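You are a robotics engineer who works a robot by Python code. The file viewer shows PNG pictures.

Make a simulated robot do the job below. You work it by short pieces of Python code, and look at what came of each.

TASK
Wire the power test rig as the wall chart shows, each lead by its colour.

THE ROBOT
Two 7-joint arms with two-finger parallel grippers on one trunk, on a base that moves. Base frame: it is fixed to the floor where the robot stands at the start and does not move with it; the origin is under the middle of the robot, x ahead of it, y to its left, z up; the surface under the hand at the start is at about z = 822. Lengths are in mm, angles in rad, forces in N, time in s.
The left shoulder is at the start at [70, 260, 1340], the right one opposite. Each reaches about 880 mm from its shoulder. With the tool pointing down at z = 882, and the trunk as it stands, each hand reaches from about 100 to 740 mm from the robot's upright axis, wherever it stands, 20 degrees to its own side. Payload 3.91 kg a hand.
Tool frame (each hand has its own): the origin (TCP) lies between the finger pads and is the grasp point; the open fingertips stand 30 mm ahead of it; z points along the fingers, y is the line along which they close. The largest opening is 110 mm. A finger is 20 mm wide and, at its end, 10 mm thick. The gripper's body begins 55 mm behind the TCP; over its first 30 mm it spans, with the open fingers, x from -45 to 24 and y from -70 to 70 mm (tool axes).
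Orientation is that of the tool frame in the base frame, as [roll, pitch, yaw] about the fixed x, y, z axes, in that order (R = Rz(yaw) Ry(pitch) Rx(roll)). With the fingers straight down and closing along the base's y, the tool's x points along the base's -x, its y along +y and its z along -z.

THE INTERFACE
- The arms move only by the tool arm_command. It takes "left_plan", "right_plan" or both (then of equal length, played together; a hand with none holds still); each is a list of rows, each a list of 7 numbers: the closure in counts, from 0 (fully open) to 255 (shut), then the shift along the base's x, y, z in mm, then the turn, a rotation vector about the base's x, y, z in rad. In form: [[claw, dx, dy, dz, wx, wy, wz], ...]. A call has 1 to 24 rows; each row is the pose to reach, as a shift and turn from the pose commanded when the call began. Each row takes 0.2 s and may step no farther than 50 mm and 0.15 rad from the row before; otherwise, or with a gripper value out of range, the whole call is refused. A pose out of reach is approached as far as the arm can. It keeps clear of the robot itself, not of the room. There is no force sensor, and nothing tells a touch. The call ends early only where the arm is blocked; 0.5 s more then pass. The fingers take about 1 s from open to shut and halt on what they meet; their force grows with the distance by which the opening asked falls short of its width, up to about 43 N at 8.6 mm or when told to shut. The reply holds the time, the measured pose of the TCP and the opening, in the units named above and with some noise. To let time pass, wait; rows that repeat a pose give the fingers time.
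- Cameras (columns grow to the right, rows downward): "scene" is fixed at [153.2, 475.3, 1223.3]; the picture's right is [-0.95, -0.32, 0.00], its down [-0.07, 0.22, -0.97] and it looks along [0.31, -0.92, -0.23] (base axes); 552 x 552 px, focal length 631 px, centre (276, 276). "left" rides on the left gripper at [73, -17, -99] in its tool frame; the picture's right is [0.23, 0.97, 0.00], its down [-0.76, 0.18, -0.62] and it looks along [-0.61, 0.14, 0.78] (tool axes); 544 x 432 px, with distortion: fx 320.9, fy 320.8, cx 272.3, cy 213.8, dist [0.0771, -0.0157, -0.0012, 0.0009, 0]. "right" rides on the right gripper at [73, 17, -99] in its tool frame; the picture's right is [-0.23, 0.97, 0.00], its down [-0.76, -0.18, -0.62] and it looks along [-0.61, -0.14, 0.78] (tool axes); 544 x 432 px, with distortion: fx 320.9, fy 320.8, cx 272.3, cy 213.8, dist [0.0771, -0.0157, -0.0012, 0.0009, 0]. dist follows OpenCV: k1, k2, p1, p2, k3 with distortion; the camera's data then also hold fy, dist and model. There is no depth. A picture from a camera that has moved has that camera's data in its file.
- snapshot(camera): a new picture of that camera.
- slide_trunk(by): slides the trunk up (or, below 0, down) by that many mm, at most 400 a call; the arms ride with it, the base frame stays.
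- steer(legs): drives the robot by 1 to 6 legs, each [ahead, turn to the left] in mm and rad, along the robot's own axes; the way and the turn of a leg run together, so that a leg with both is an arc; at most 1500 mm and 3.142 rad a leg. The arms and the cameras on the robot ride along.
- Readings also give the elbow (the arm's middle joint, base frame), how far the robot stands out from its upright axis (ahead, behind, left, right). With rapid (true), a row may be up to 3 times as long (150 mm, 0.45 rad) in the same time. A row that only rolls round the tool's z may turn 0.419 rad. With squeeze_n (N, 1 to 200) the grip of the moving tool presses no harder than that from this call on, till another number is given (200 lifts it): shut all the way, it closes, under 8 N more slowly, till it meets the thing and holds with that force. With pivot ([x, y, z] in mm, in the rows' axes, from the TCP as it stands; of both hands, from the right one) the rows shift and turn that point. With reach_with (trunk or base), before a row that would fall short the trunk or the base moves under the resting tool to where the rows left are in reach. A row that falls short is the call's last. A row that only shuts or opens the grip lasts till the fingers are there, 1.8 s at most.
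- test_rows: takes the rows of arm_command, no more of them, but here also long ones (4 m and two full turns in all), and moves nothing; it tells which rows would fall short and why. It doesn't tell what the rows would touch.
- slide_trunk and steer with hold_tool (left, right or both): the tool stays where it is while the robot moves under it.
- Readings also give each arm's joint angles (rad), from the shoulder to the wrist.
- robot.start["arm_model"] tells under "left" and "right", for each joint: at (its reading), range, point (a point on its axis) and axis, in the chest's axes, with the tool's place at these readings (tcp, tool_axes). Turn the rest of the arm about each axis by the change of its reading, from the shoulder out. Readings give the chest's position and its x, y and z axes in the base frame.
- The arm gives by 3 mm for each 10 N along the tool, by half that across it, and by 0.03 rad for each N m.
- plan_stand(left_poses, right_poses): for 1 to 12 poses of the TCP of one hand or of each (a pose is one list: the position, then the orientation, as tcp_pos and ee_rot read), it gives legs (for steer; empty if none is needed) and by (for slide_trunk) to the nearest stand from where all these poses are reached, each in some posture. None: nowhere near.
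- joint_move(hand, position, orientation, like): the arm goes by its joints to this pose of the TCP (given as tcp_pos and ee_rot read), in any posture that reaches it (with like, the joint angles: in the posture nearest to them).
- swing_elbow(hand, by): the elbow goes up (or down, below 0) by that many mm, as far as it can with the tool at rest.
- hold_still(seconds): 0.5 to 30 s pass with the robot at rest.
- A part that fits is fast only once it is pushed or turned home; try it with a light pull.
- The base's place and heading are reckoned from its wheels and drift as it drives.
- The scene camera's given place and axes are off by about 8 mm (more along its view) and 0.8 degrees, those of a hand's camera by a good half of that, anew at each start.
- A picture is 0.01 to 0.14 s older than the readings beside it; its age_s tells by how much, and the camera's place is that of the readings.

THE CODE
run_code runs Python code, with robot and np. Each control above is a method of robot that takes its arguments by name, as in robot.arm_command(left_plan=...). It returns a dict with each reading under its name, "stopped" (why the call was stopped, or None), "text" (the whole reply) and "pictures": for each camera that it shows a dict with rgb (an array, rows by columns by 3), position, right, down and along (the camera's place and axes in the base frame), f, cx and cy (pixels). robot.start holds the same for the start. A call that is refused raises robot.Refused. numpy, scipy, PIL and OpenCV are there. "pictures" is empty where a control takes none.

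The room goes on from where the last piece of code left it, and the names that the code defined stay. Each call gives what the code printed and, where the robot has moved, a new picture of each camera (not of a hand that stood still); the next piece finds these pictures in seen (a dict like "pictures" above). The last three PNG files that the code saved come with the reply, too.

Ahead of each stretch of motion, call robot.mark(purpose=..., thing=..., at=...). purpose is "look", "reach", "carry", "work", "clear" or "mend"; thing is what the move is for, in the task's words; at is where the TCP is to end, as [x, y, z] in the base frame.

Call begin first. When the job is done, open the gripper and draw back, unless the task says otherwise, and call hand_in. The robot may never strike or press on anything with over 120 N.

Request:
begin()

```text
The code runs in /workdir/runs/start0.
t: 0.0
left_tcp_pos: [456.2, -33.5, 1208.3]
left_ee_rot: [3.141, 0.0, -3.141]
left_gripper_width: 110.1
left_joint angles: [2.365, -0.183, -2.222, 1.737, -0.646, 0.649, -2.742]
left_elbow: [339.4, 167.8, 1591.0]
right_tcp_pos: [423.7, -469.7, 1177.9]
right_ee_rot: [3.14, -0.002, 3.141]
right_gripper_width: 110.2
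right_joint angles: [-0.487, 2.281, 0.241, 2.032, -0.972, 0.396, 2.419]
right_elbow: [213.5, -544.2, 1546.6]
trunk travel left (down, up): [-850.0, 90.0]
robot x, y, heading: [2.2, 3.0, 0.001]
stands out: [508.0, 284.0, 326.0, 626.0]
chest position: [-0.4, 0.9, 1339.9]
chest axes: [[1.0, 0.0, -0.0002], [0.0, 1.0, 0.0002], [0.0002, -0.0002, 1.0]]
at 0 s; pictures: scene, right, left
```

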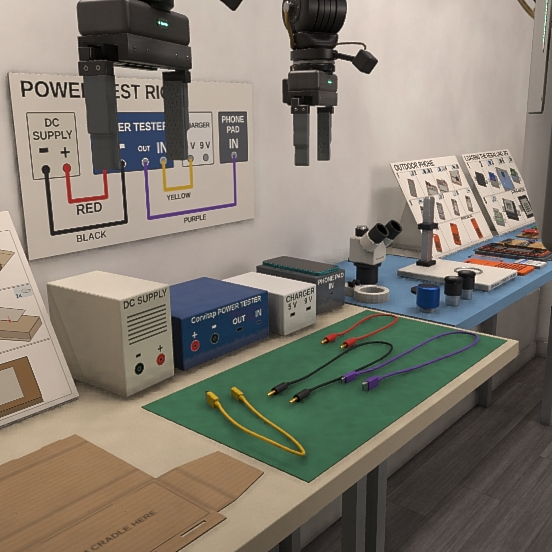

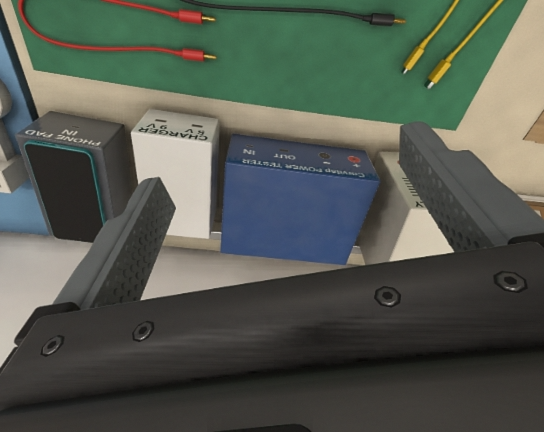

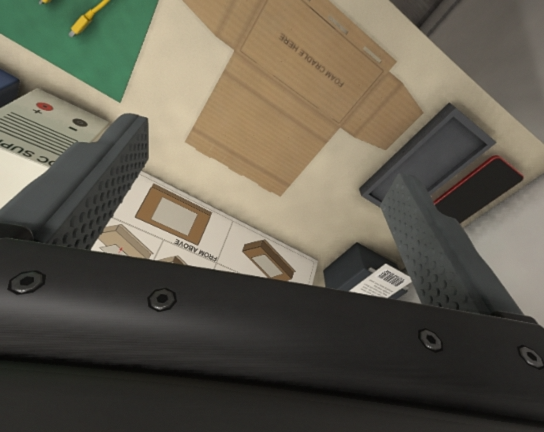

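```python
from PIL import Image
import cv2, json
s=robot.start
print(s.keys())
for k,v in s['pictures'].items():
    print(k,{a:b for a,b in v.items() if a!='rgb'})
print(s['text'])
print(s['arm_model'])
def up(img,box,sc,name):
    x0,y0,x1,y1=box
    c=img[y0:y1,x0:x1]
    c=cv2.resize(c,None,fx=sc,fy=sc,interpolation=cv2.INTER_CUBIC)
    Image.fromarray(c).save(name)
P0=s['pictures']
up(P0['scene']['rgb'],(0,60,270,270),4,'a.png')
up(P0['scene']['rgb'],(110,240,370,410),4,'b.png')
up(P0['right']['rgb'],(0,0,544,280),2.4,'c.png')
```

```text
dict_keys(['stopped', 'text', 't', 'left_tcp_pos', 'left_ee_rot', 'left_gripper_width', 'left_joint angles', 'left_elbow', 'right_tcp_pos', 'right_ee_rot', 'right_gripper_width', 'right_joint angles', 'right_elbow', 'trunk travel left (down, up)', 'robot x, y, heading', 'stands out', 'chest position', 'chest axes', 'pictures', 'arm_model'])
scene {'position': array([ 153.2,  475.3, 1223.3]), 'right': array([-0.948 , -0.3183,  0.    ]), 'down': array([-0.0743,  0.2212, -0.9724]), 'along': array([ 0.3095, -0.9218, -0.2333]), 'f': 630.7, 'cx': 276.0, 'cy': 276.0, 'age_s': 0.1}
right {'position': array([ 350.4, -454.1, 1277.8]), 'right': array([2.267e-01, 9.739e-01, 8.000e-04]), 'down': array([ 0.7617, -0.1779,  0.623 ]), 'along': array([ 0.607 , -0.1406, -0.7822]), 'f': 320.9, 'cx': 272.3, 'cy': 213.8, 'fy': 320.8, 'dist': array([ 0.0771, -0.0157, -0.0012,  0.0009,  0.    ]), 'model': 'radial', 'age_s': 0.101}
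left {'position': array([ 384.9,  -51.4, 1306. ]), 'right': array([-2.272e-01,  9.739e-01,  8.000e-04]), 'down': array([0.7619, 0.1772, 0.623 ]), 'along': array([ 0.6067,  0.1422, -0.7822]), 'f': 320.9, 'cx': 272.3, 'cy': 213.8, 'fy': 320.8, 'dist': array([ 0.0771, -0.0157, -0.0012,  0.0009,  0.    ]), 'model': 'radial', 'age_s': 0.108}
t: 0.0
left_tcp_pos: [456.2, -33.5, 1208.3]
left_ee_rot: [3.141, 0.0, -3.141]
left_gripper_width: 110.1
left_joint angles: [2.365, -0.183, -2.222, 1.737, -0.646, 0.649, -2.742]
left_elbow: [339.4, 167.8, 1591.0]
right_tcp_pos: [423.7, -469.7, 1177.9]
right_ee_rot: [3.14, -0.002, 3.141]
right_gripper_width: 110.2
right_joint angles: [-0.487, 2.281, 0.241, 2.032, -0.972, 0.396, 2.419]
right_elbow: [213.5, -544.2, 1546.6]
trunk travel left (down, up): [-850.0, 90.0]
robot x, y, heading: [2.2, 3.0, 0.001]
stands out: [508.0, 284.0, 326.0, 626.0]
chest position: [-0.4, 0.9, 1339.9]
chest axes: [[1.0, 0.0, -0.0002], [0.0, 1.0, 0.0002], [0.0002, -0.0002, 1.0]]
{'left': {'at': [2.3651, -0.18326, -2.22093, 1.7373, -0.64525, 0.64909, -2.74244], 'range': [[-1.15192, 2.96706], [-0.40143, 2.56563], [-2.56563, 2.56563], [0.03491, 2.51327], [-1.46608, 1.46608], [-2.00713, 2.00713], [-3.00197, 3.00197]], 'point': [[69.8, 188.1, 0.0], [69.8, 260.5, 0.0], [148.0, 239.8, 79.7], [340.7, 167.3, 249.1], [412.5, -14.4, 120.2], [455.7, -32.6, 58.4], [455.7, -32.6, 3.4]], 'axis': [[0.0, -1.0, 0.0002], [-0.7135, 0.0002, 0.7006], [-0.6889, 0.1821, -0.7016], [0.6453, 0.5951, -0.4791], [-0.7341, 0.3094, -0.6044], [0.3884, 0.9215, 0.0], [0.0001, -0.0001, 1.0]], 'slides': [False, False, False, False, False, False, False], 'tcp': [455.7, -32.6, -131.6], 'tool_axes': [[-1.0, -0.0004, 0.0001], [-0.0004, 1.0, 0.0001], [-0.0001, 0.0001, -1.0]]}, 'right': {'at': [-0.4866, 2.28097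, 0.24155, 2.03087, -0.97285, 0.39654, 2.41938], 'range': [[-1.15192, 2.96706], [-0.40143, 2.56563], [-2.56563, 2.56563], [0.03491, 2.51327], [-1.46608, 1.46608], [-2.00713, 2.00713], [-3.00197, 3.00197]], 'point': [[69.8, -187.5, 0.1], [69.8, -259.8, 0.1], [104.4, -345.9, 65.6], [214.4, -541.8, 209.2], [400.5, -450.2, 100.7], [423.0, -470.0, 29.2], [423.0, -470.0, -25.8]], 'axis': [[0.0, -1.0, 0.0002], [-0.884, 0.0001, 0.4675], [0.3048, -0.7581, 0.5766], [0.1327, 0.6333, 0.7625], [0.6918, -0.6101, 0.3863], [0.6614, 0.7501, 0.0002], [0.0002, 0.0001, -1.0]], 'slides': [False, False, False, False, False, False, False], 'tcp': [423.1, -470.0, -160.8], 'tool_axes': [[-1.0, 0.0004, -0.0002], [0.0004, 1.0, 0.0001], [0.0002, 0.0001, -1.0]]}}
at 0 s; pictures: a.png, b.png, c.png
```

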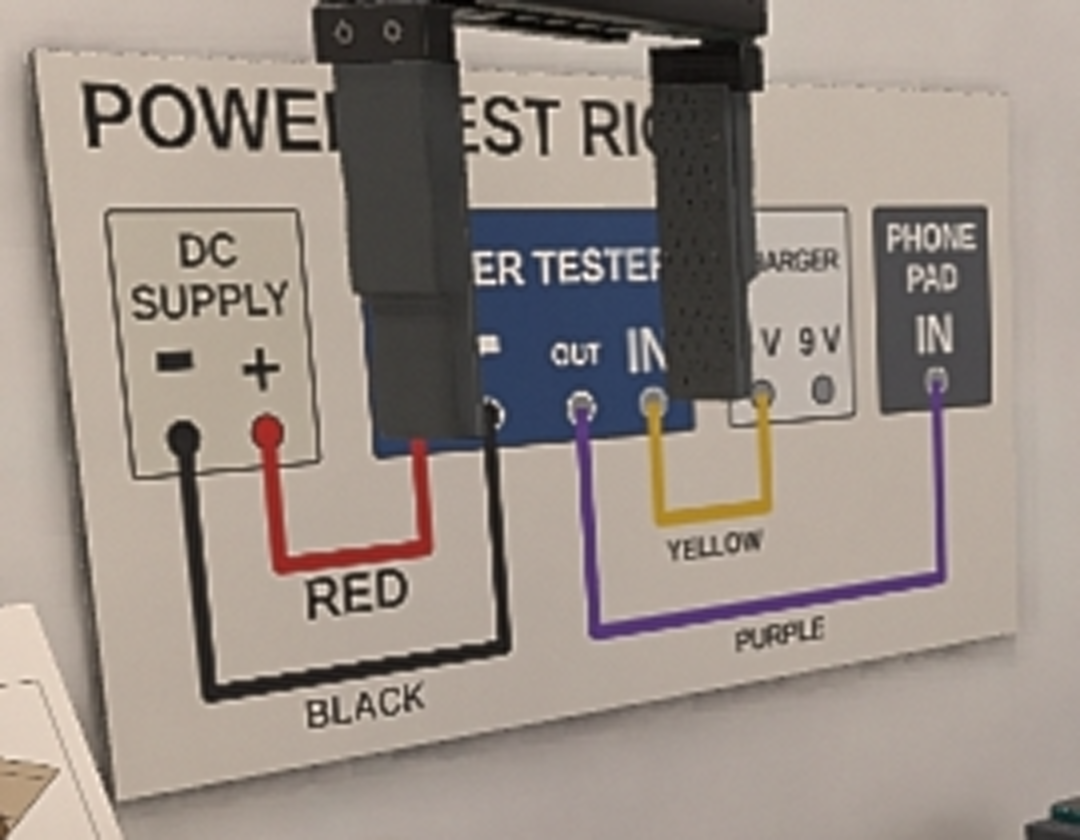

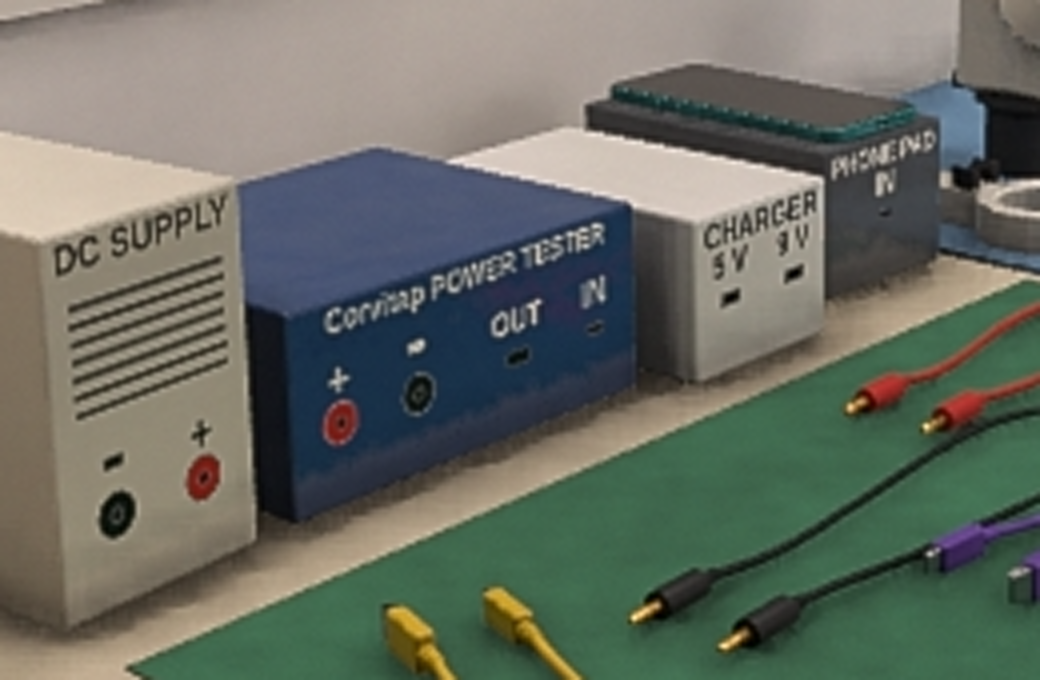

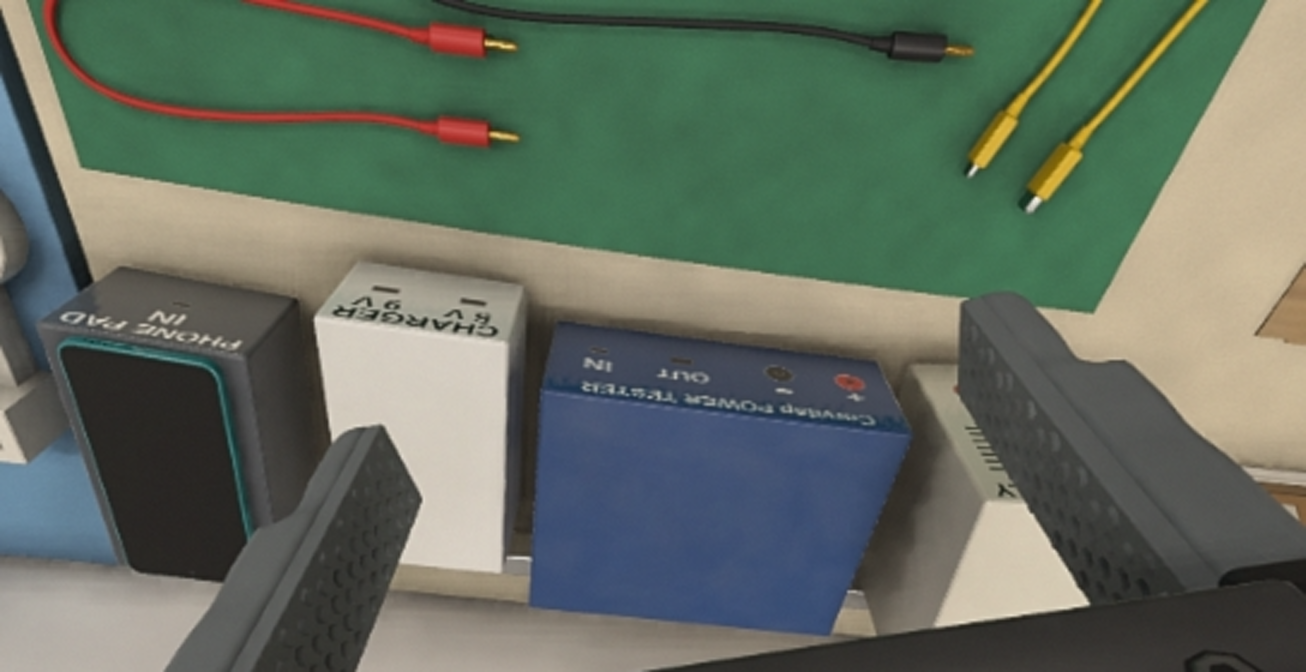

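```python
from scipy.spatial.transform import Rotation as Rot
from scipy.optimize import least_squares
np.set_printoptions(precision=2,suppress=True,linewidth=160)
def snap(cam,n=6):
    ims=[];ps=[]
    for i in range(n):
        r=robot.snapshot(camera=cam); p=r['pictures'][cam]; ims.append(p['rgb'].astype(np.float32)); ps.append(p)
    p=dict(ps[-1]); p['rgb']=np.clip(np.mean(ims,0)+.5,0,255).astype(np.uint8)
    for k in ['position','right','down','along']: p[k]=np.mean([q[k] for q in ps],0)
    p['r']={k:v for k,v in r.items() if k!='pictures'}
    return p
def Kd(p):
    K=np.array([[p['f'],0,p['cx']],[0,p.get('fy',p['f']),p['cy']],[0,0,1.]])
    return K,np.array(p.get('dist',np.zeros(5)),float)
def camR(p):
    M=np.array([p['right'],p['down'],p['along']]).T
    U,_,V=np.linalg.svd(M); return U@V
def ray(p,uv):
    K,d=Kd(p)
    n=cv2.undistortPoints(np.array(uv,float).reshape(-1,1,2),K,d).reshape(-1,2)
    v=np.c_[n,np.ones(len(n))]@camR(p).T
    v/=np.linalg.norm(v,axis=1)[:,None]
    return v[0] if np.ndim(uv)==1 else v
def proj(p,X):
    K,d=Kd(p); X=np.array(X,float)
    Xc=(X.reshape(-1,3)-p['position'])@camR(p)
    uv=cv2.projectPoints(Xc,np.zeros(3),np.zeros(3),K,d)[0].reshape(-1,2)
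    return uv[0] if X.ndim==1 else uv
def onz(p,uv,z):
    v=ray(p,uv); return p['position']+v*(z-p['position'][2])/v[2]
def tri(obs):
    A=np.zeros((3,3));b=np.zeros(3)
    for p,uv in obs:
        v=ray(p,uv);M=np.eye(3)-np.outer(v,v);A+=M;b+=M@p['position']
    X=np.linalg.solve(A,b)
    return X,[np.round(proj(p,X)-uv,1) for p,uv in obs]
def grid(img,box,sc,name,step=10,pts=None):
    x0,y0,x1,y1=box
    c=cv2.resize(img[y0:y1,x0:x1],None,fx=sc,fy=sc,interpolation=cv2.INTER_CUBIC).copy()
    for x in range((x0//step+1)*step,x1,step):
        X=int((x-x0+.5)*sc); cv2.line(c,(X,0),(X,8),(255,255,0),1); cv2.putText(c,str(x),(X-12,20),0,.38,(255,255,0),1)
    for y in range((y0//step+1)*step,y1,step):
        Y=int((y-y0+.5)*sc); cv2.line(c,(0,Y),(8,Y),(255,255,0),1); cv2.putText(c,str(y),(10,Y+4),0,.38,(255,255,0),1)
    if pts is not None:
        for q in pts:
            cv2.drawMarker(c,(int((q[0]-x0+.5)*sc),int((q[1]-y0+.5)*sc)),(0,255,255),cv2.MARKER_CROSS,9,1)
    Image.fromarray(c).save(name)
S0=snap('scene',10);R0=snap('right',10);L0=snap('left',10)
print(R0['r']['t'])
grid(S0['rgb'],(120,260,350,410),5.5,'a.png')
grid(S0['rgb'],(190,300,500,470),4.2,'b.png')
grid(R0['rgb'],(0,0,544,280),2.4,'c.png',20)
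```

```text
Traceback (most recent call last):
  File "code2", line 50, in <module>
    print(R0['r']['t'])
          ~~~~~~~^^^^^
KeyError: 't'
at 0 s; pictures: none, as the robot has not moved
```

```python
print(R0['r'])
grid(S0['rgb'],(120,260,350,410),5.5,'a.png')
grid(S0['rgb'],(190,300,500,470),4.2,'b.png')
grid(R0['rgb'],(0,0,544,280),2.4,'c.png',20)
```

```text
{'stopped': None, 'text': 'taken', 'taken': ''}
at 0 s; pictures: a.png, b.png, c.png
```

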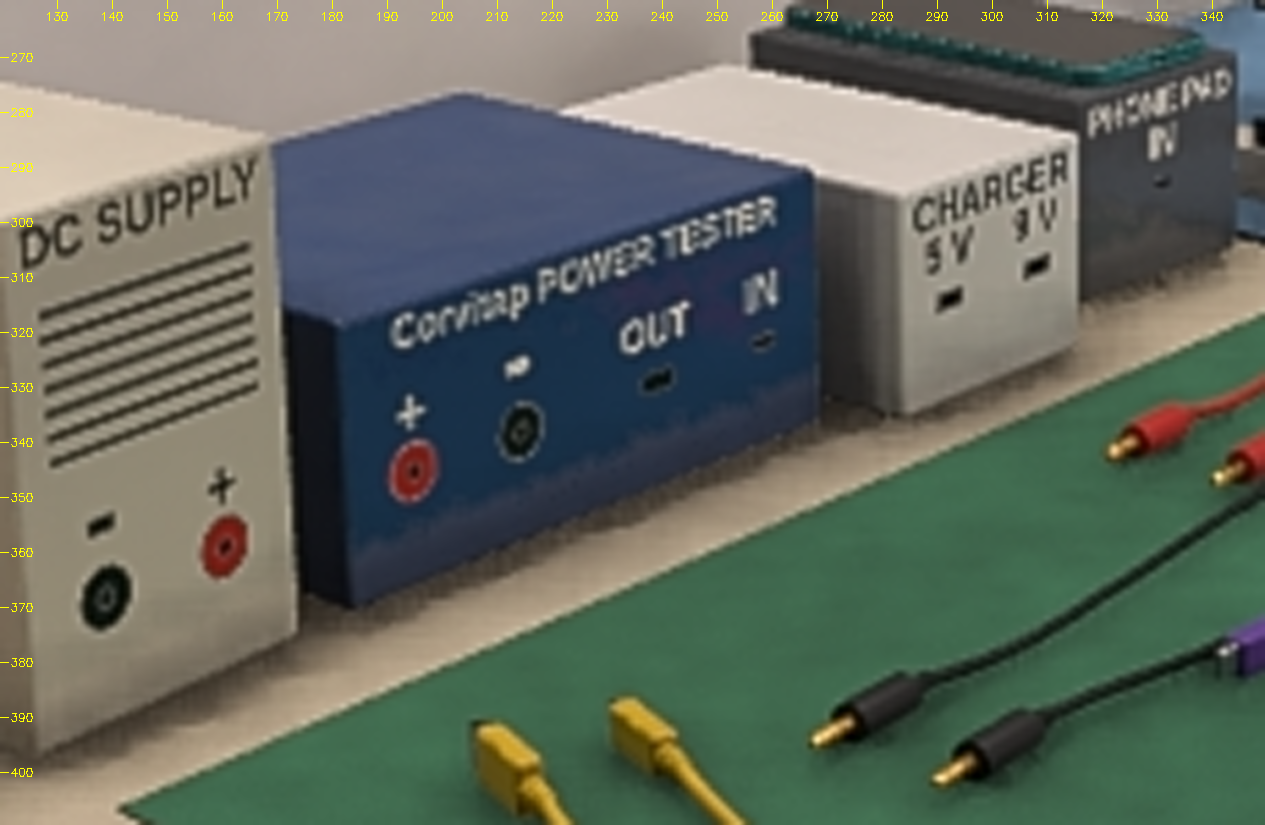

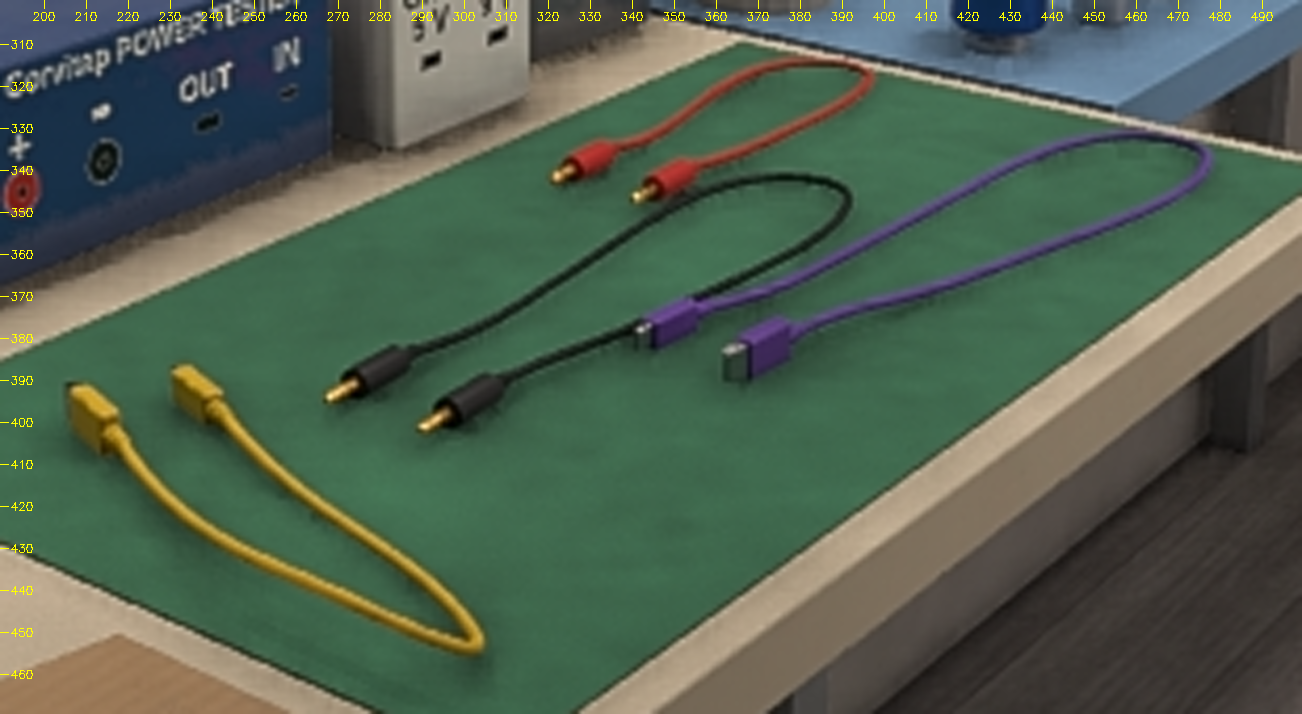

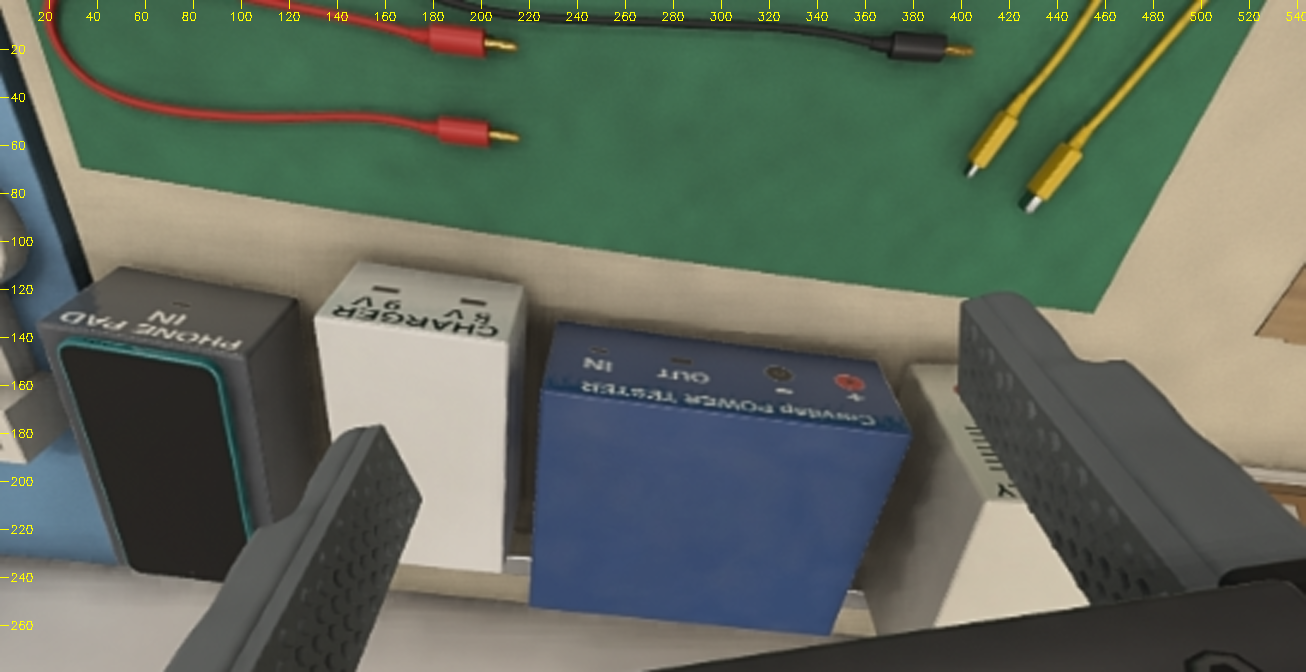

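```python
def f(px,py,x0,y0,sc): return np.array([px/sc+x0-.5,py/sc+y0-.5])
sa=lambda x,y:f(x,y,120,260,5.5)
sb=lambda x,y:f(x,y,190,300,4.2)
rc=lambda x,y:f(x,y,0,0,2.4)
M={'T+':(sa(414,470),rc(849,382)),'T-':(sa(521,431),rc(779,373)),'OUT':(sa(657,380),rc(681,361)),'IN':(sa(763,342),rc(599,350)),
'5V':(sa(950,299),rc(474,301)),'9V':(sa(1036,265),rc(385,289)),'PAD':(sa(1162,182),rc(181,304)),
'red1tip':(sa(1110,455),rc(519,138)),'red2tip':(sa(1214,482),rc(516,47)),'blk1tip':(sa(812,743),rc(973,51)),
'matFL':(sa(119,808),rc(1096,312)),'matFR':(sb(743,42),rc(81,167)),
'Ttl':(sa(340,322),rc(909,434)),'Ttr':(sa(812,172),rc(541,388)),'Tbl':(sa(353,606),rc(875,361)),'Tbr':(sa(818,422),rc(558,322)),
'Ctl':(sa(901,196),rc(506,340)),'Ctr':(sa(1077,134),rc(315,316)),'Cbl':(sa(901,414),rc(523,286)),'Cbr':(sa(1077,345),rc(361,262)),
'Ptl':(sa(1082,100),rc(245,356)),'Ptr':(sa(1236,51),rc(38,324))}
for k,(a,b) in M.items():
    print(k,*tri([(S0,a),(R0,b)]))
for k,a in {'yA':sb(92,405),'yC':sb(197,390),'b1':sb(382,369),'b2':sb(477,398),'r1':sb(592,159),'r2':sb(672,177),'pC':sb(675,320),'pA':sb(770,343),'ybend':sb(478,648),'pbend':sb(1180,140),'bbend':sb(830,182),'rbend':sb(850,65),'edge1':sb(650,700),'edge2':sb(1300,220)}.items():
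    print(k,onz(S0,a,829))
grid(L0['rgb'],(0,0,200,200),5,'a.png',10)
grid(R0['rgb'],(380,20,480,100),10,'b.png',10)
grid(S0['rgb'],(330,360,400,400),16,'c.png',10)
```

```text
T+ [ 586.31 -395.13  879.56] [array([-1.6, -1. ]), array([-0.8, -2.1])]
T- [ 569.79 -433.58  880.96] [array([-1.9, -1.1]), array([-1. , -2.5])]
OUT [ 547.6  -486.32  883.12] [array([-2.3, -1.1]), array([-1.3, -3.1])]
IN [ 528.92 -529.14  884.77] [array([-2.7, -1.2]), array([-1.7, -3.8])]
5V [ 484.77 -585.23  887.28] [array([-3.6, -1.1]), array([-2.7, -5.3])]
9V [ 467.6  -626.93  888.92] [array([-3.9, -1. ]), array([-3.5, -6. ])]
PAD [ 450.19 -728.85  893.73] [array([-4.6, -0.8]), array([-5.7, -7.3])]
red1tip [ 420.92 -543.64  853.04] [array([-5.2, -0.9]), array([-3.9, -8.2])]
red2tip [ 384.74 -532.45  851.3 ] [array([-5.5, -0.6]), array([-4.4, -9.5])]
blk1tip [ 440.99 -323.15  844.95] [array([-4. , -1.3]), array([-1.4, -5.8])]
matFL [ 599.54 -245.96  836.93] [array([-1.8, -1.2]), array([-0.8, -2. ])]
matFR [ 385.63 -762.95  853.15] [array([-6.1, -0.1]), array([ -9.4, -10.6])]
Ttl [ 596.33 -373.95  929.53] [array([-0.9, -0.6]), array([-0.5, -1.2])]
Ttr [ 519.32 -553.    936.04] [array([-2.2, -1. ]), array([-1.6, -3.4])]
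Tbl [ 596.68 -373.45  844.02] [array([-1.7, -1. ]), array([-0.8, -2. ])]
Tbr [ 520.71 -554.39  850.6 ] [array([-3.6, -1.3]), array([-2.2, -4.7])]
Ctl [ 493.6  -563.83  927.52] [array([-2.8, -1. ]), array([-2.2, -4.4])]
Ctr [ 458.87 -645.47  931.56] [array([-4., -1.]), array([-4.3, -6.6])]
Cbl [ 495.69 -566.88  851.62] [array([-3.5, -1.1]), array([-2.3, -4.8])]
Cbr [ 460.12 -648.25  854.62] [array([-4.8, -1. ]), array([-4.3, -7. ])]
Ptl [ 468.9  -686.6   933.63] [array([-4.2, -1.1]), array([-4.8, -6.9])]
Ptr [ 432.88 -766.53  936.02] [array([-5. , -0.6]), array([-8.2, -8.7])]
yA [ 523.22 -323.39  829.  ]
yC [ 492.66 -347.3   829.  ]
b1 [ 435.24 -386.31  829.  ]
b2 [ 394.99 -372.77  829.  ]
r1 [ 418.26 -640.29  829.  ]
r2 [ 378.68 -627.81  829.  ]
pC [ 342.92 -466.39  829.  ]
pA [ 304.33 -455.76  829.  ]
ybend [ 345.54 -203.27  829.  ]
pbend [ 166.15 -753.29  829.  ]
bbend [ 311.   -643.56  829.  ]
rbend [ 328.89 -823.7   829.  ]
edge1 [ 291.38 -190.89  829.  ]
edge2 [ 114.2  -659.01  829.  ]
at 0 s; pictures: a.png, b.png, c.png
```

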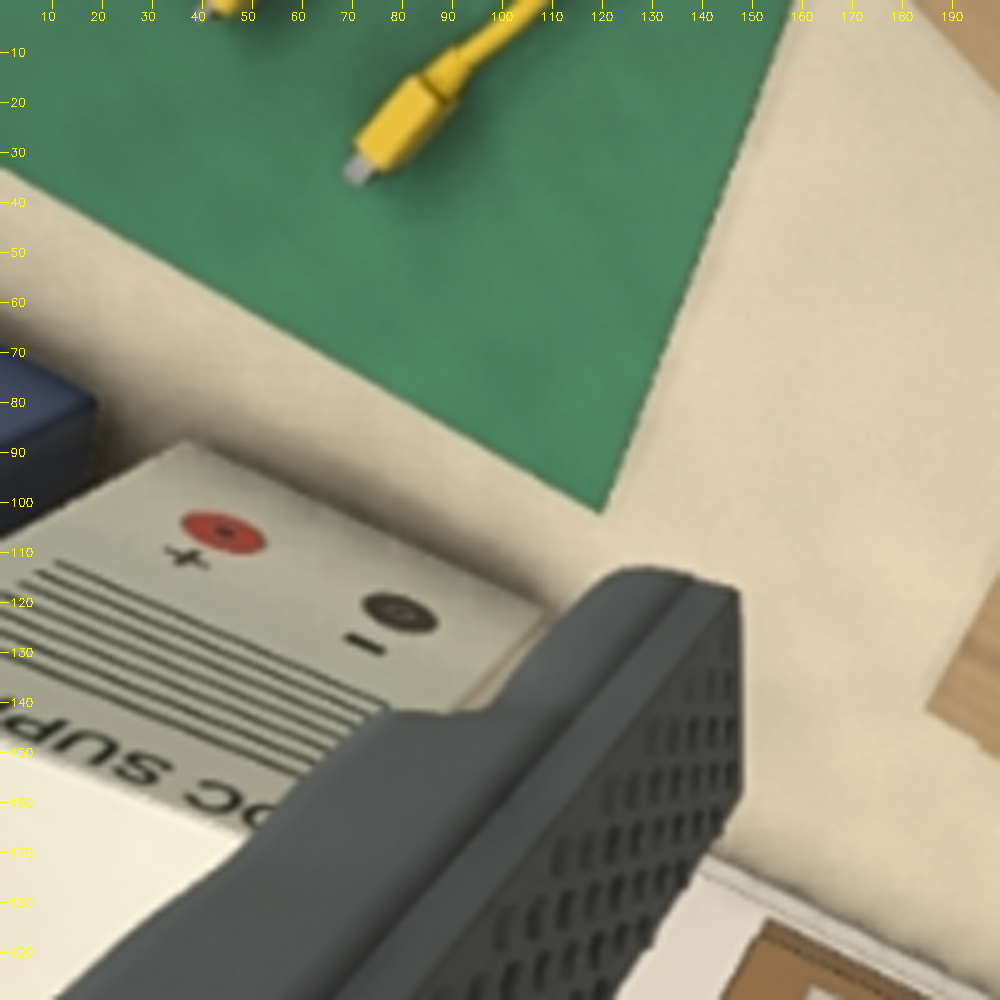

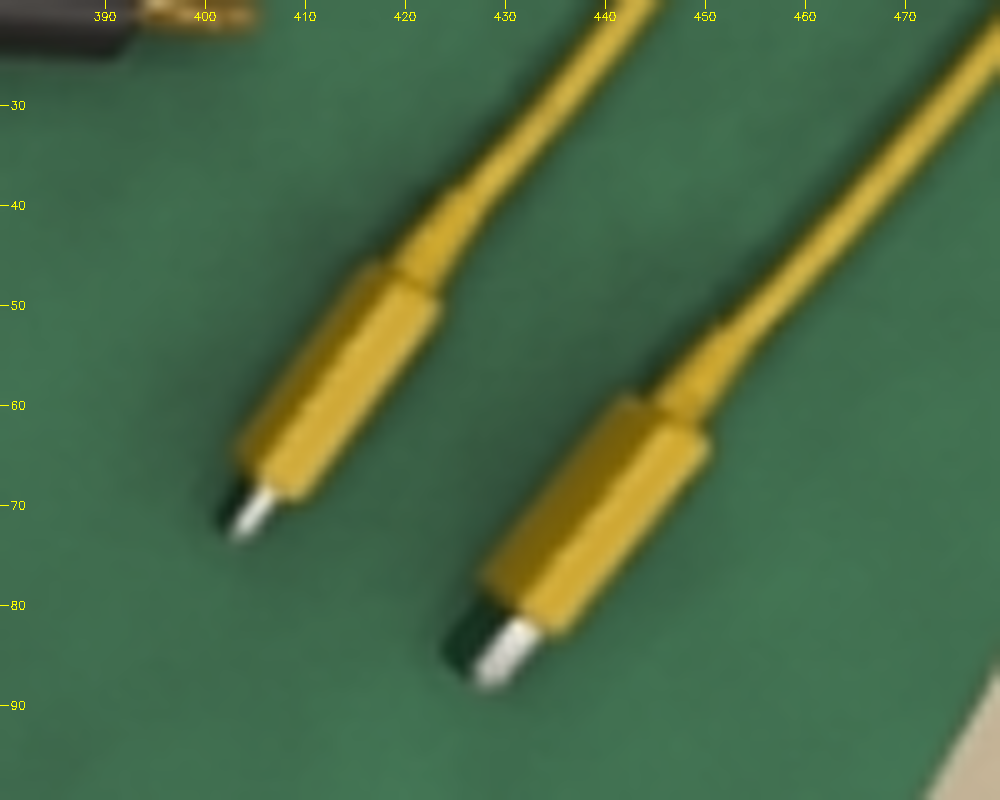

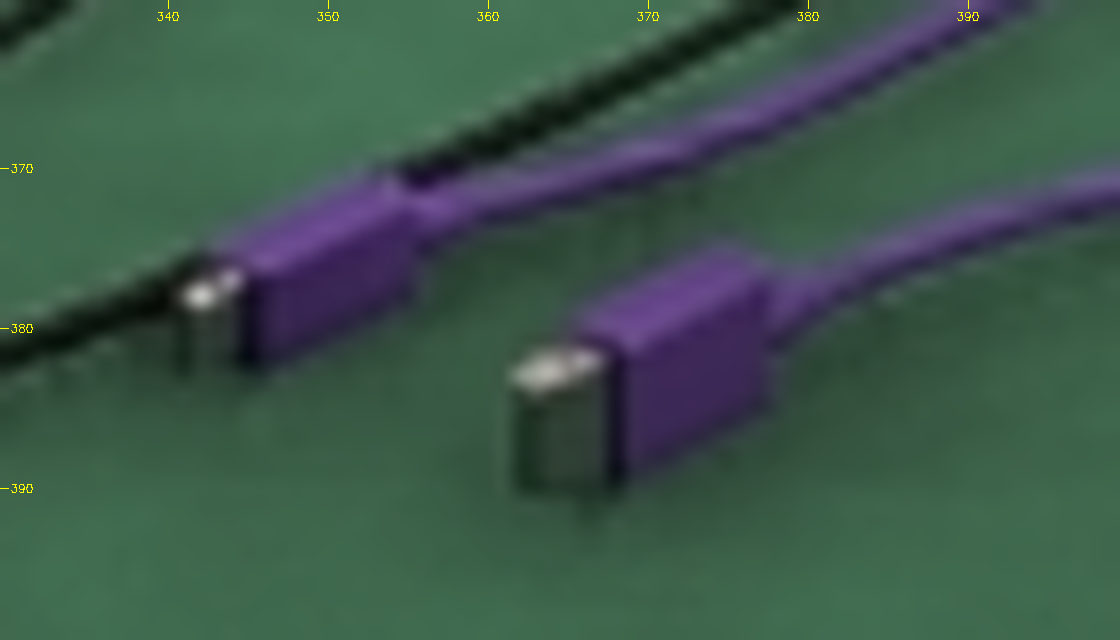

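```python
la=lambda x,y:f(x,y,0,0,5)
rb=lambda x,y:f(x,y,380,20,10)
OBS={k:[('S',a),('R',b)] for k,(a,b) in M.items()}
OBS['matFL'].append(('L',la(601,514)))
OBS['Tbl'].append(('L',la(98,403)))
OBS['D+']=[('S',sa(225,546)),('L',la(224,532))]
OBS['D-']=[('S',sa(106,597)),('L',la(399,613))]
OBS['Dbr']=[('S',sa(297,632)),('L',la(188,441)),('R',rc(912,364))]
OBS['Dbl']=[('S',sa(38,756)),('L',la(545,606))]
OBS['Dtr']=[('S',sa(270,143)),('R',rc(988,497))]
OBS['yA']=[('S',sb(92,405)),('L',la(403,123)),('R',rb(592,518))]
OBS['yC']=[('S',sb(197,390)),('R',rb(338,382))]
names=list(OBS)
C0={'S':S0,'R':R0,'L':L0}
def pert(p,d):
    q=dict(p);Rm=Rot.from_rotvec(d[3:6]).as_matrix()@camR(p)
    q['position']=p['position']+d[:3];q['right'],q['down'],q['along']=Rm.T;return q
X0=np.array([tri([(C0[c],uv) for c,uv in OBS[k]])[0] for k in names])
def res(x):
    C={c:pert(C0[c],x[6*i:6*i+6]) for i,c in enumerate('SRL')}
    X=dict(zip(names,x[18:].reshape(-1,3)));r=[]
    for k in names:
        for c,uv in OBS[k]: r+=list((proj(C[c],X[k])-uv)/0.5)
    for i,(a,b) in enumerate([(8,.014),(4,.008),(4,.008)]):
        r+=list(x[6*i:6*i+3]/a)+list(x[6*i+3:6*i+6]/b)
    r+=[(X['matFL'][2]-823)/2,(X['matFR'][2]-X['matFL'][2])/.5]
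    for k in ['Tbr','Cbl','Cbr','Dbr','Dbl']: r.append((X[k][2]-X['Tbl'][2])/1)
    for k in ['T-','OUT','IN']: r.append((X[k][2]-X['T+'][2])/.5)
    for a,b in [('Ttl','Tbl'),('Ttr','Tbr'),('Ctl','Cbl'),('Ctr','Cbr'),('Dtr','Dbr')]: r+=list((X[a]-X[b])[:2]/1)
    return np.array(r)
sol=least_squares(res,np.r_[np.zeros(18),X0.ravel()],x_scale='jac')
print(sol.cost); print(sol.x[:18].reshape(3,6)*[1,1,1,57.3,57.3,57.3])
X=dict(zip(names,sol.x[18:].reshape(-1,3)))
Sc,Rc,Lc=[pert(C0[c],sol.x[6*i:6*i+6]) for i,c in enumerate('SRL')]
d=X['matFL']-X['matFR']; yawB=np.arctan2(-d[0],d[1]); print('yaw',np.degrees(yawB))
RB=Rot.from_euler('z',yawB).as_matrix()
toB=lambda v:np.array(v)@RB
fromB=lambda v:np.array(v)@RB.T
for k in names: print(k,X[k].round(1),toB(X[k]).round(1))
for k,a in {'yA':sb(92,405),'yC':sb(197,390),'b1':sb(382,369),'b2':sb(477,398),'r1':sb(592,159),'r2':sb(672,177),'pC':sb(675,320),'pA':sb(770,343),'ybend':sb(478,648),'pbend':sb(1180,140),'bbend':sb(830,182),'rbend':sb(850,65),'edge1':sb(650,700),'edge2':sb(1300,220)}.items():
    print(k,toB(onz(Sc,a,829)))
def topview(p,name,z=826,n0=300,n1=850,t0=-750,t1=150,sc=1.4):
    tt,nn=np.meshgrid(np.arange(t1,t0,-1/sc),np.arange(n1,n0,-1/sc))
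    W=fromB(np.stack([nn,tt,np.full_like(nn,z)],-1).reshape(-1,3))
    uv=proj(p,W).reshape(nn.shape+(2,)).astype(np.float32)
    ok=((W-p['position'])@camR(p))[:,2].reshape(nn.shape)>20
    uv[~ok]=-5
    im=cv2.remap(p['rgb'],uv[...,0],uv[...,1],cv2.INTER_CUBIC).copy()
    for t in range(int(t0//50+1)*50,int(t1),50): cv2.putText(im,str(t),(int((t1-t)*sc)-12,14),0,.4,(255,255,0),1);cv2.line(im,(int((t1-t)*sc),16),(int((t1-t)*sc),24),(255,255,0))
    for n in range(int(n0//50+1)*50,int(n1),50): cv2.putText(im,str(n),(10,int((n1-n)*sc)+4),0,.4,(255,255,0),1);cv2.line(im,(0,int((n1-n)*sc)),(8,int((n1-n)*sc)),(255,255,0))
    if name: Image.fromarray(im).save(name)
    return im
topview(Sc,'a.png');topview(Rc,'b.png')
up(S0['rgb'],(60,0,400,190),3.8,'c.png')
```

```text
15.301771875121668
[[ 1.8  -5.39 -9.19  0.86 -0.44  0.66]
 [-0.87  2.2   2.21  0.11  0.48 -0.13]
 [ 0.42 -0.85  3.09 -0.19  0.05 -0.01]]
yaw -21.154240165435947
T+ [ 597.4 -388.9  859.9] [ 697.5 -147.1  859.9]
T- [ 581.5 -429.2  859.9] [ 697.2 -190.4  859.9]
OUT [ 560.1 -484.9  859.9] [ 697.3 -250.1  859.9]
IN [ 541.9 -530.7  859.9] [ 696.9 -299.3  859.9]
5V [ 497.4 -591.1  860.2] [ 677.2 -371.8  860.2]
9V [ 480.3 -636.5  860.3] [ 677.6 -420.2  860.3]
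PAD [ 464.2 -748.8  861.3] [ 703.2 -530.9  861.3]
red1tip [ 429.8 -544.7  828.4] [ 597.5 -352.9  828.4]
red2tip [ 391.9 -532.3  827.8] [ 557.5 -355.   827.8]
blk1tip [ 446.7 -313.   828.2] [ 529.5 -130.8  828.2]
matFL [ 607.  -235.3  822.2] [651.   -0.4 822.2]
matFR [ 395.9 -780.7  822.2] [ 651.  -585.2  822.2]
Ttl [ 607.5 -366.7  911.3] [ 698.9 -122.8  911.3]
Ttr [ 533.4 -557.5  910.4] [ 698.7 -327.5  910.4]
Tbl [ 607.8 -366.1  824.7] [ 699.  -122.1  824.7]
Tbr [ 533.7 -557.2  824.6] [ 698.8 -327.1  824.6]
Ctl [ 507.  -569.5  900.9] [ 678.4 -348.2  900.9]
Ctr [ 472.5 -658.7  902.4] [ 678.4 -443.8  902.4]
Cbl [ 507.5 -570.1  825.1] [ 679.  -348.5  825.1]
Cbr [ 472.8 -658.5  824.9] [ 678.5 -443.5  824.9]
Ptl [ 484.5 -704.9  902.6] [ 706.3 -482.5  902.6]
Ptr [ 447.7 -793.8  902.6] [ 704.  -578.8  902.6]
D+ [ 621.  -320.   859.5] [694.6 -74.4 859.5]
D- [ 633.7 -278.4  859.3] [691.5 -30.9 859.3]
Dbr [ 613.6 -344.2  825.3] [696.5 -99.5 825.3]
Dbl [ 640.7 -253.1  824. ] [688.8  -4.8 824. ]
Dtr [ 613.6 -343.9  969.4] [696.3 -99.3 969.4]
yA [ 513.4 -271.   834.4] [576.6 -67.5 834.4]
yC [ 489.5 -302.   830.5] [ 565.5 -105.   830.5]
yA [587.07 -76.19 829.  ]
yC [ 567.59 -107.33  829.  ]
b1 [ 529.16 -160.52  829.  ]
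b2 [ 488.7  -162.61  829.  ]
r1 [ 597.87 -382.23  829.  ]
r2 [ 558.72 -384.91  829.  ]
pC [ 473.58 -260.26  829.  ]
pA [ 435.77 -264.22  829.  ]
ybend [387.34 -33.27 829.  ]
pbend [ 413.04 -559.8   829.  ]
bbend [ 504.08 -420.63  829.  ]
rbend [ 578.84 -564.94  829.  ]
edge1 [334.67 -41.21 829.  ]
edge2 [ 336.19 -498.53  829.  ]
at 0 s; pictures: a.png, b.png, c.png
```

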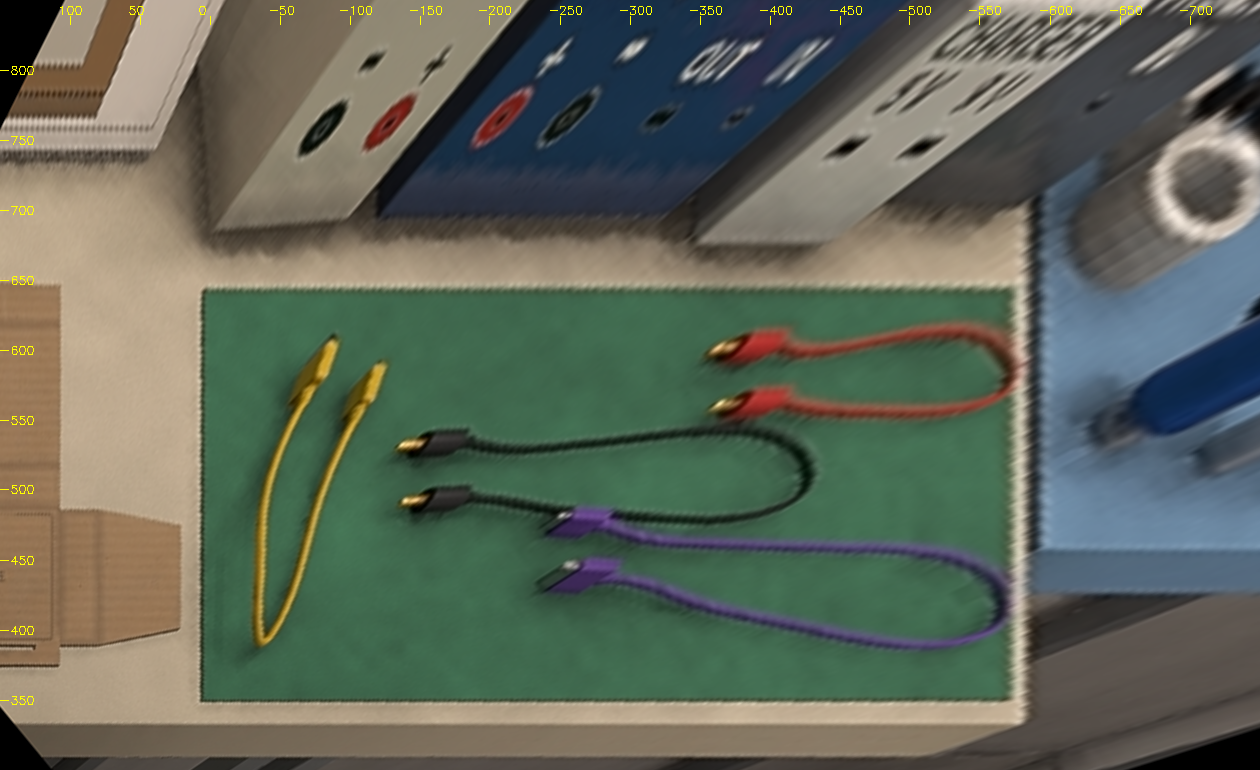

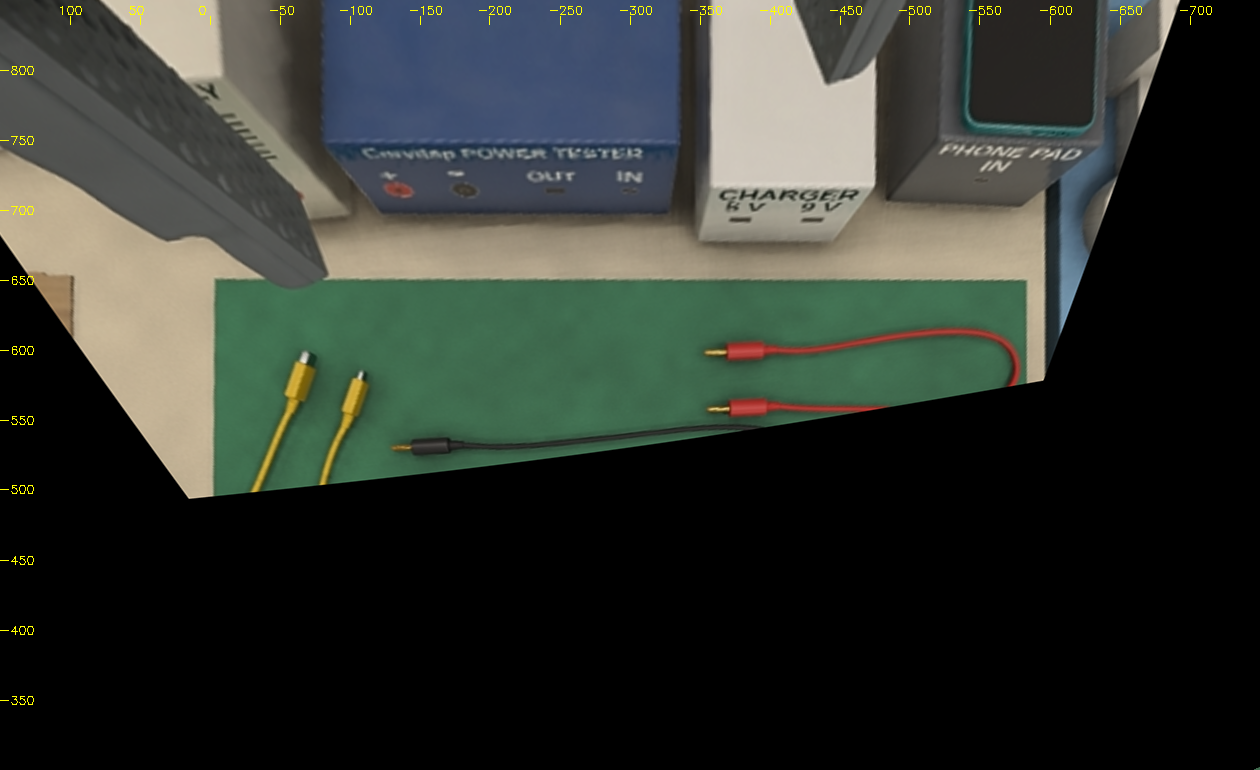

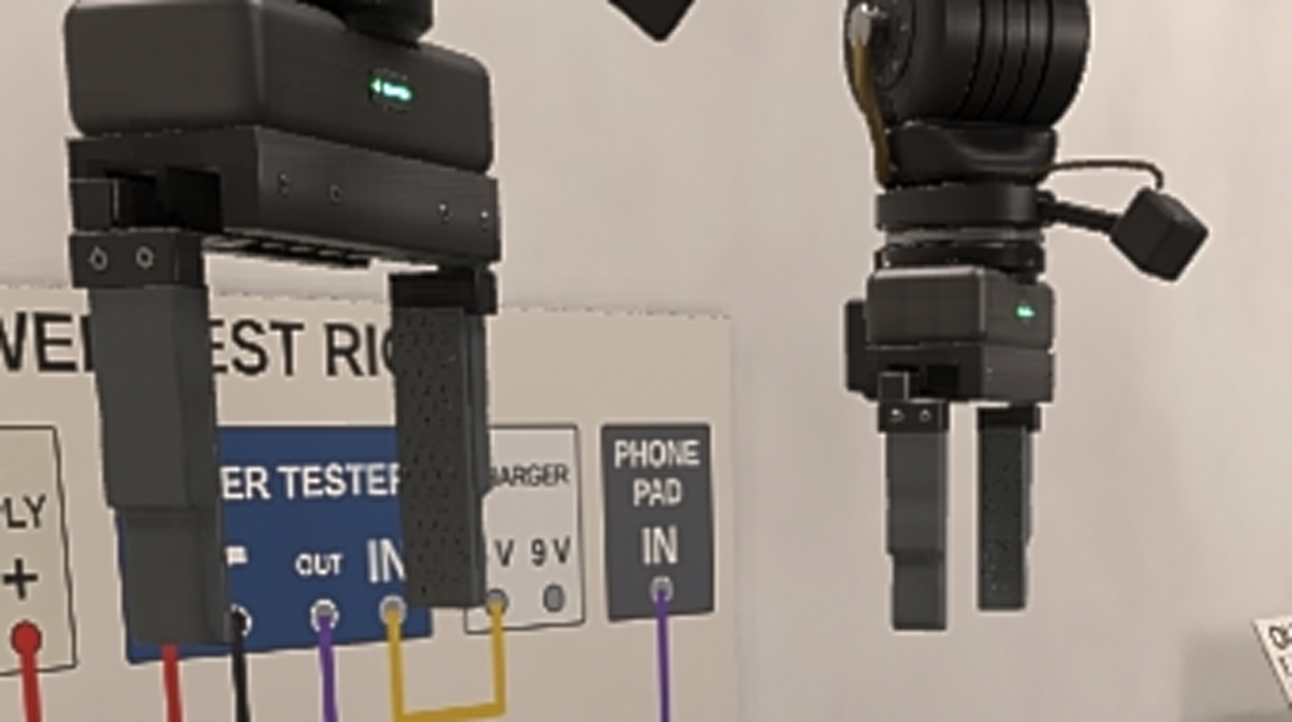

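```python
R00=np.diag([-1.,1,-1])
def Rt(yaw,pitch=30,roll=0):   # bench-frame orientation of the tool
    return Rot.from_euler('ZXY',[yaw,roll,-pitch],degrees=True).as_matrix()@R00
def meas(r,h='right'):
    return toB(r[h+'_tcp_pos']),RB.T@Rot.from_euler('xyz',r[h+'_ee_rot']).as_matrix()
ps=np.array([robot.snapshot(camera='right')['pictures']['right']['position'] for i in range(8)]);print(ps.mean(0),ps.std(0))
CMD={'p':toB([423.2,-469.5,1178.5]),'R':RB.T@R00,'g':0}
def rowof(p,R,g,cm=None):
    cm=cm or CMD
    return [float(g)]+list(map(float,fromB(p-cm['p'])))+list(map(float,fromB(Rot.from_matrix(R@cm['R'].T).as_rotvec())))
def ang(R): 
    e=Rot.from_matrix(R@R00).as_euler('ZXY',degrees=True);return np.array([e[0],-e[2],e[1]])
def T(poses):
    r=robot.test_rows(right_plan=[rowof(np.array(p,float),Rt(*a),0) for p,a in poses]);print(r['text'])
T([((560,-200,1050),(5,18)),((550,-86,900),(-13,30)),((555,-86,848),(-13,30)),((640,-299,882),(0,30)),((672,-299,882),(0,30))])
T([((560,-200,1050),(5,18)),((550,-86,900),(-13,30)),((660,-31,882),(4,30)),((489,-170,848),(90,30)),((598,-395,848),(90,30)),((436,-275,848),(90,30)),((675,-531,882),(0,30))])
```

```text
[ 350.4 -454.1 1277.8] [0. 0. 0.]
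right hand would fall short: row 2, 3, 4, 5 (row 2: joint 1, 7 at its end (1 is at the shoulder); short by 184.0 mm and 0.367 rad; another posture of the arm reaches the last pose; with reach_with the robot looks for a place from which the rows are in reach)
right hand would fall short: row 2, 3, 4, 5, 6, 7 (row 2: joint 1, 7 at its end (1 is at the shoulder); short by 184.0 mm and 0.367 rad; another posture of the arm reaches the last pose; with reach_with the robot looks for a place from which the rows are in reach)
at 0 s; pictures: scene
```

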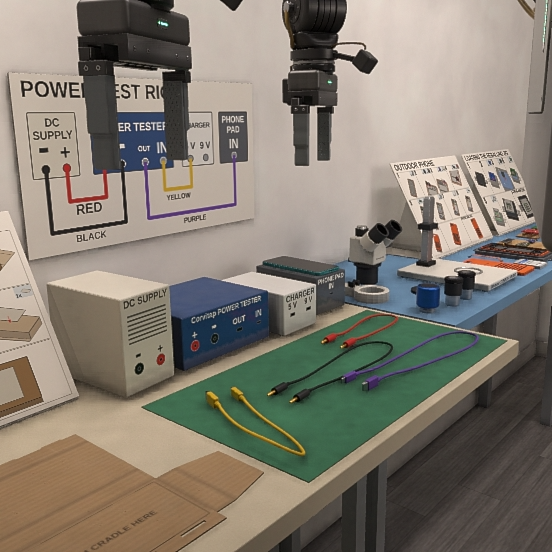

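```python
AM=robot.start['arm_model']
def fk(q,h='right',chest=np.array([0,0,1340.]),allp=False):
    m=AM[h];R=np.eye(3);t=np.zeros(3);P=[];A=[]
    for i in range(7):
        a=np.array(m['axis'][i]);a=a/np.linalg.norm(a);p=np.array(m['point'][i])
        P.append(R@p+t+chest);A.append(R@a)
        Ri=Rot.from_rotvec(a*(q[i]-m['at'][i])).as_matrix()
        t=R@(p-Ri@p)+t;R=R@Ri
    pos=R@np.array(m['tcp'])+t+chest;Rr=R@np.array(m['tool_axes']).T
    return (pos,Rr,np.array(P),np.array(A)) if allp else (pos,Rr)
LIM=np.array(AM['right']['range'])
def ik(pB,RBm,q0,h='right',chest=np.array([0,0,1340.]),it=60,center=0.0):
    p=fromB(pB);R=RB@RBm;q=np.array(q0,float)
    for i in range(it):
        pos,Rr,P,A=fk(q,h,chest,True)
        e=np.r_[(p-pos)/300,Rot.from_matrix(R@Rr.T).as_rotvec()]
        J=np.vstack([np.cross(A,pos-P).T/300,A.T])
        Ji=J.T@np.linalg.inv(J@J.T+1e-4*np.eye(6))
        dq=Ji@e
        if center and i<it-8:
            g=.05/(q-LIM[:,0]+.05)**2-.05/(LIM[:,1]-q+.05)**2
            dq+=(np.eye(7)-Ji@J)@np.clip(g,-1,1)*center
        dq*=min(1,.3/max(np.abs(dq).max(),1e-9));q=np.clip(q+dq,LIM[:,0],LIM[:,1])
        if not center and np.linalg.norm(e)<1e-4:break
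    return q,np.linalg.norm(e)
marg=lambda q:np.minimum(q-LIM[:,0],LIM[:,1]-q).min()
rng=np.random.default_rng(0)
for dz in [0,-100]:
  ch=np.array([0,0,1340.+dz])
  sols=[]
  for i in range(40):
    q,e=ik(np.array([555,-86,870]),Rt(-13),rng.uniform(LIM[:,0],LIM[:,1]),chest=ch,it=120,center=.5)
    if e<1e-3 and not any(np.abs(q-s).max()<.35 for s in sols): sols.append(q)
  print('dz',dz)
  for q in sols: print(q,round(marg(q),2),toB(fk(q,chest=ch,allp=True)[2][3]))
print(toB(fk(AM['right']['at'],allp=True)[2]))
```

```text
dz 0
[ 1.38  0.42 -2.22  1.82 -1.15 -0.82 -2.63] 0.31 [ 528.42 -217.27 1253.03]
[ 0.19  0.46 -0.6   1.89 -0.05 -1.59  1.27] 0.42 [ 298.94 -327.59 1004.95]
dz -100
[ 1.67  0.38 -2.33  2.08 -1.24 -0.65 -2.38] 0.22 [ 537.73 -197.77 1255.76]
[ 0.28  0.45 -0.57  2.11  0.16 -1.89  1.01] 0.12 [ 325.16 -315.11  913.16]
[[ 132.76 -149.68 1340.1 ]
 [ 158.85 -217.1  1340.1 ]
 [ 222.19 -284.91 1405.6 ]
 [ 395.48 -427.92 1549.2 ]
 [ 535.98 -275.33 1440.7 ]
 [ 564.11 -285.68 1369.2 ]
 [ 564.11 -285.68 1314.2 ]]
at 0 s; pictures: none, as the robot has not moved
```

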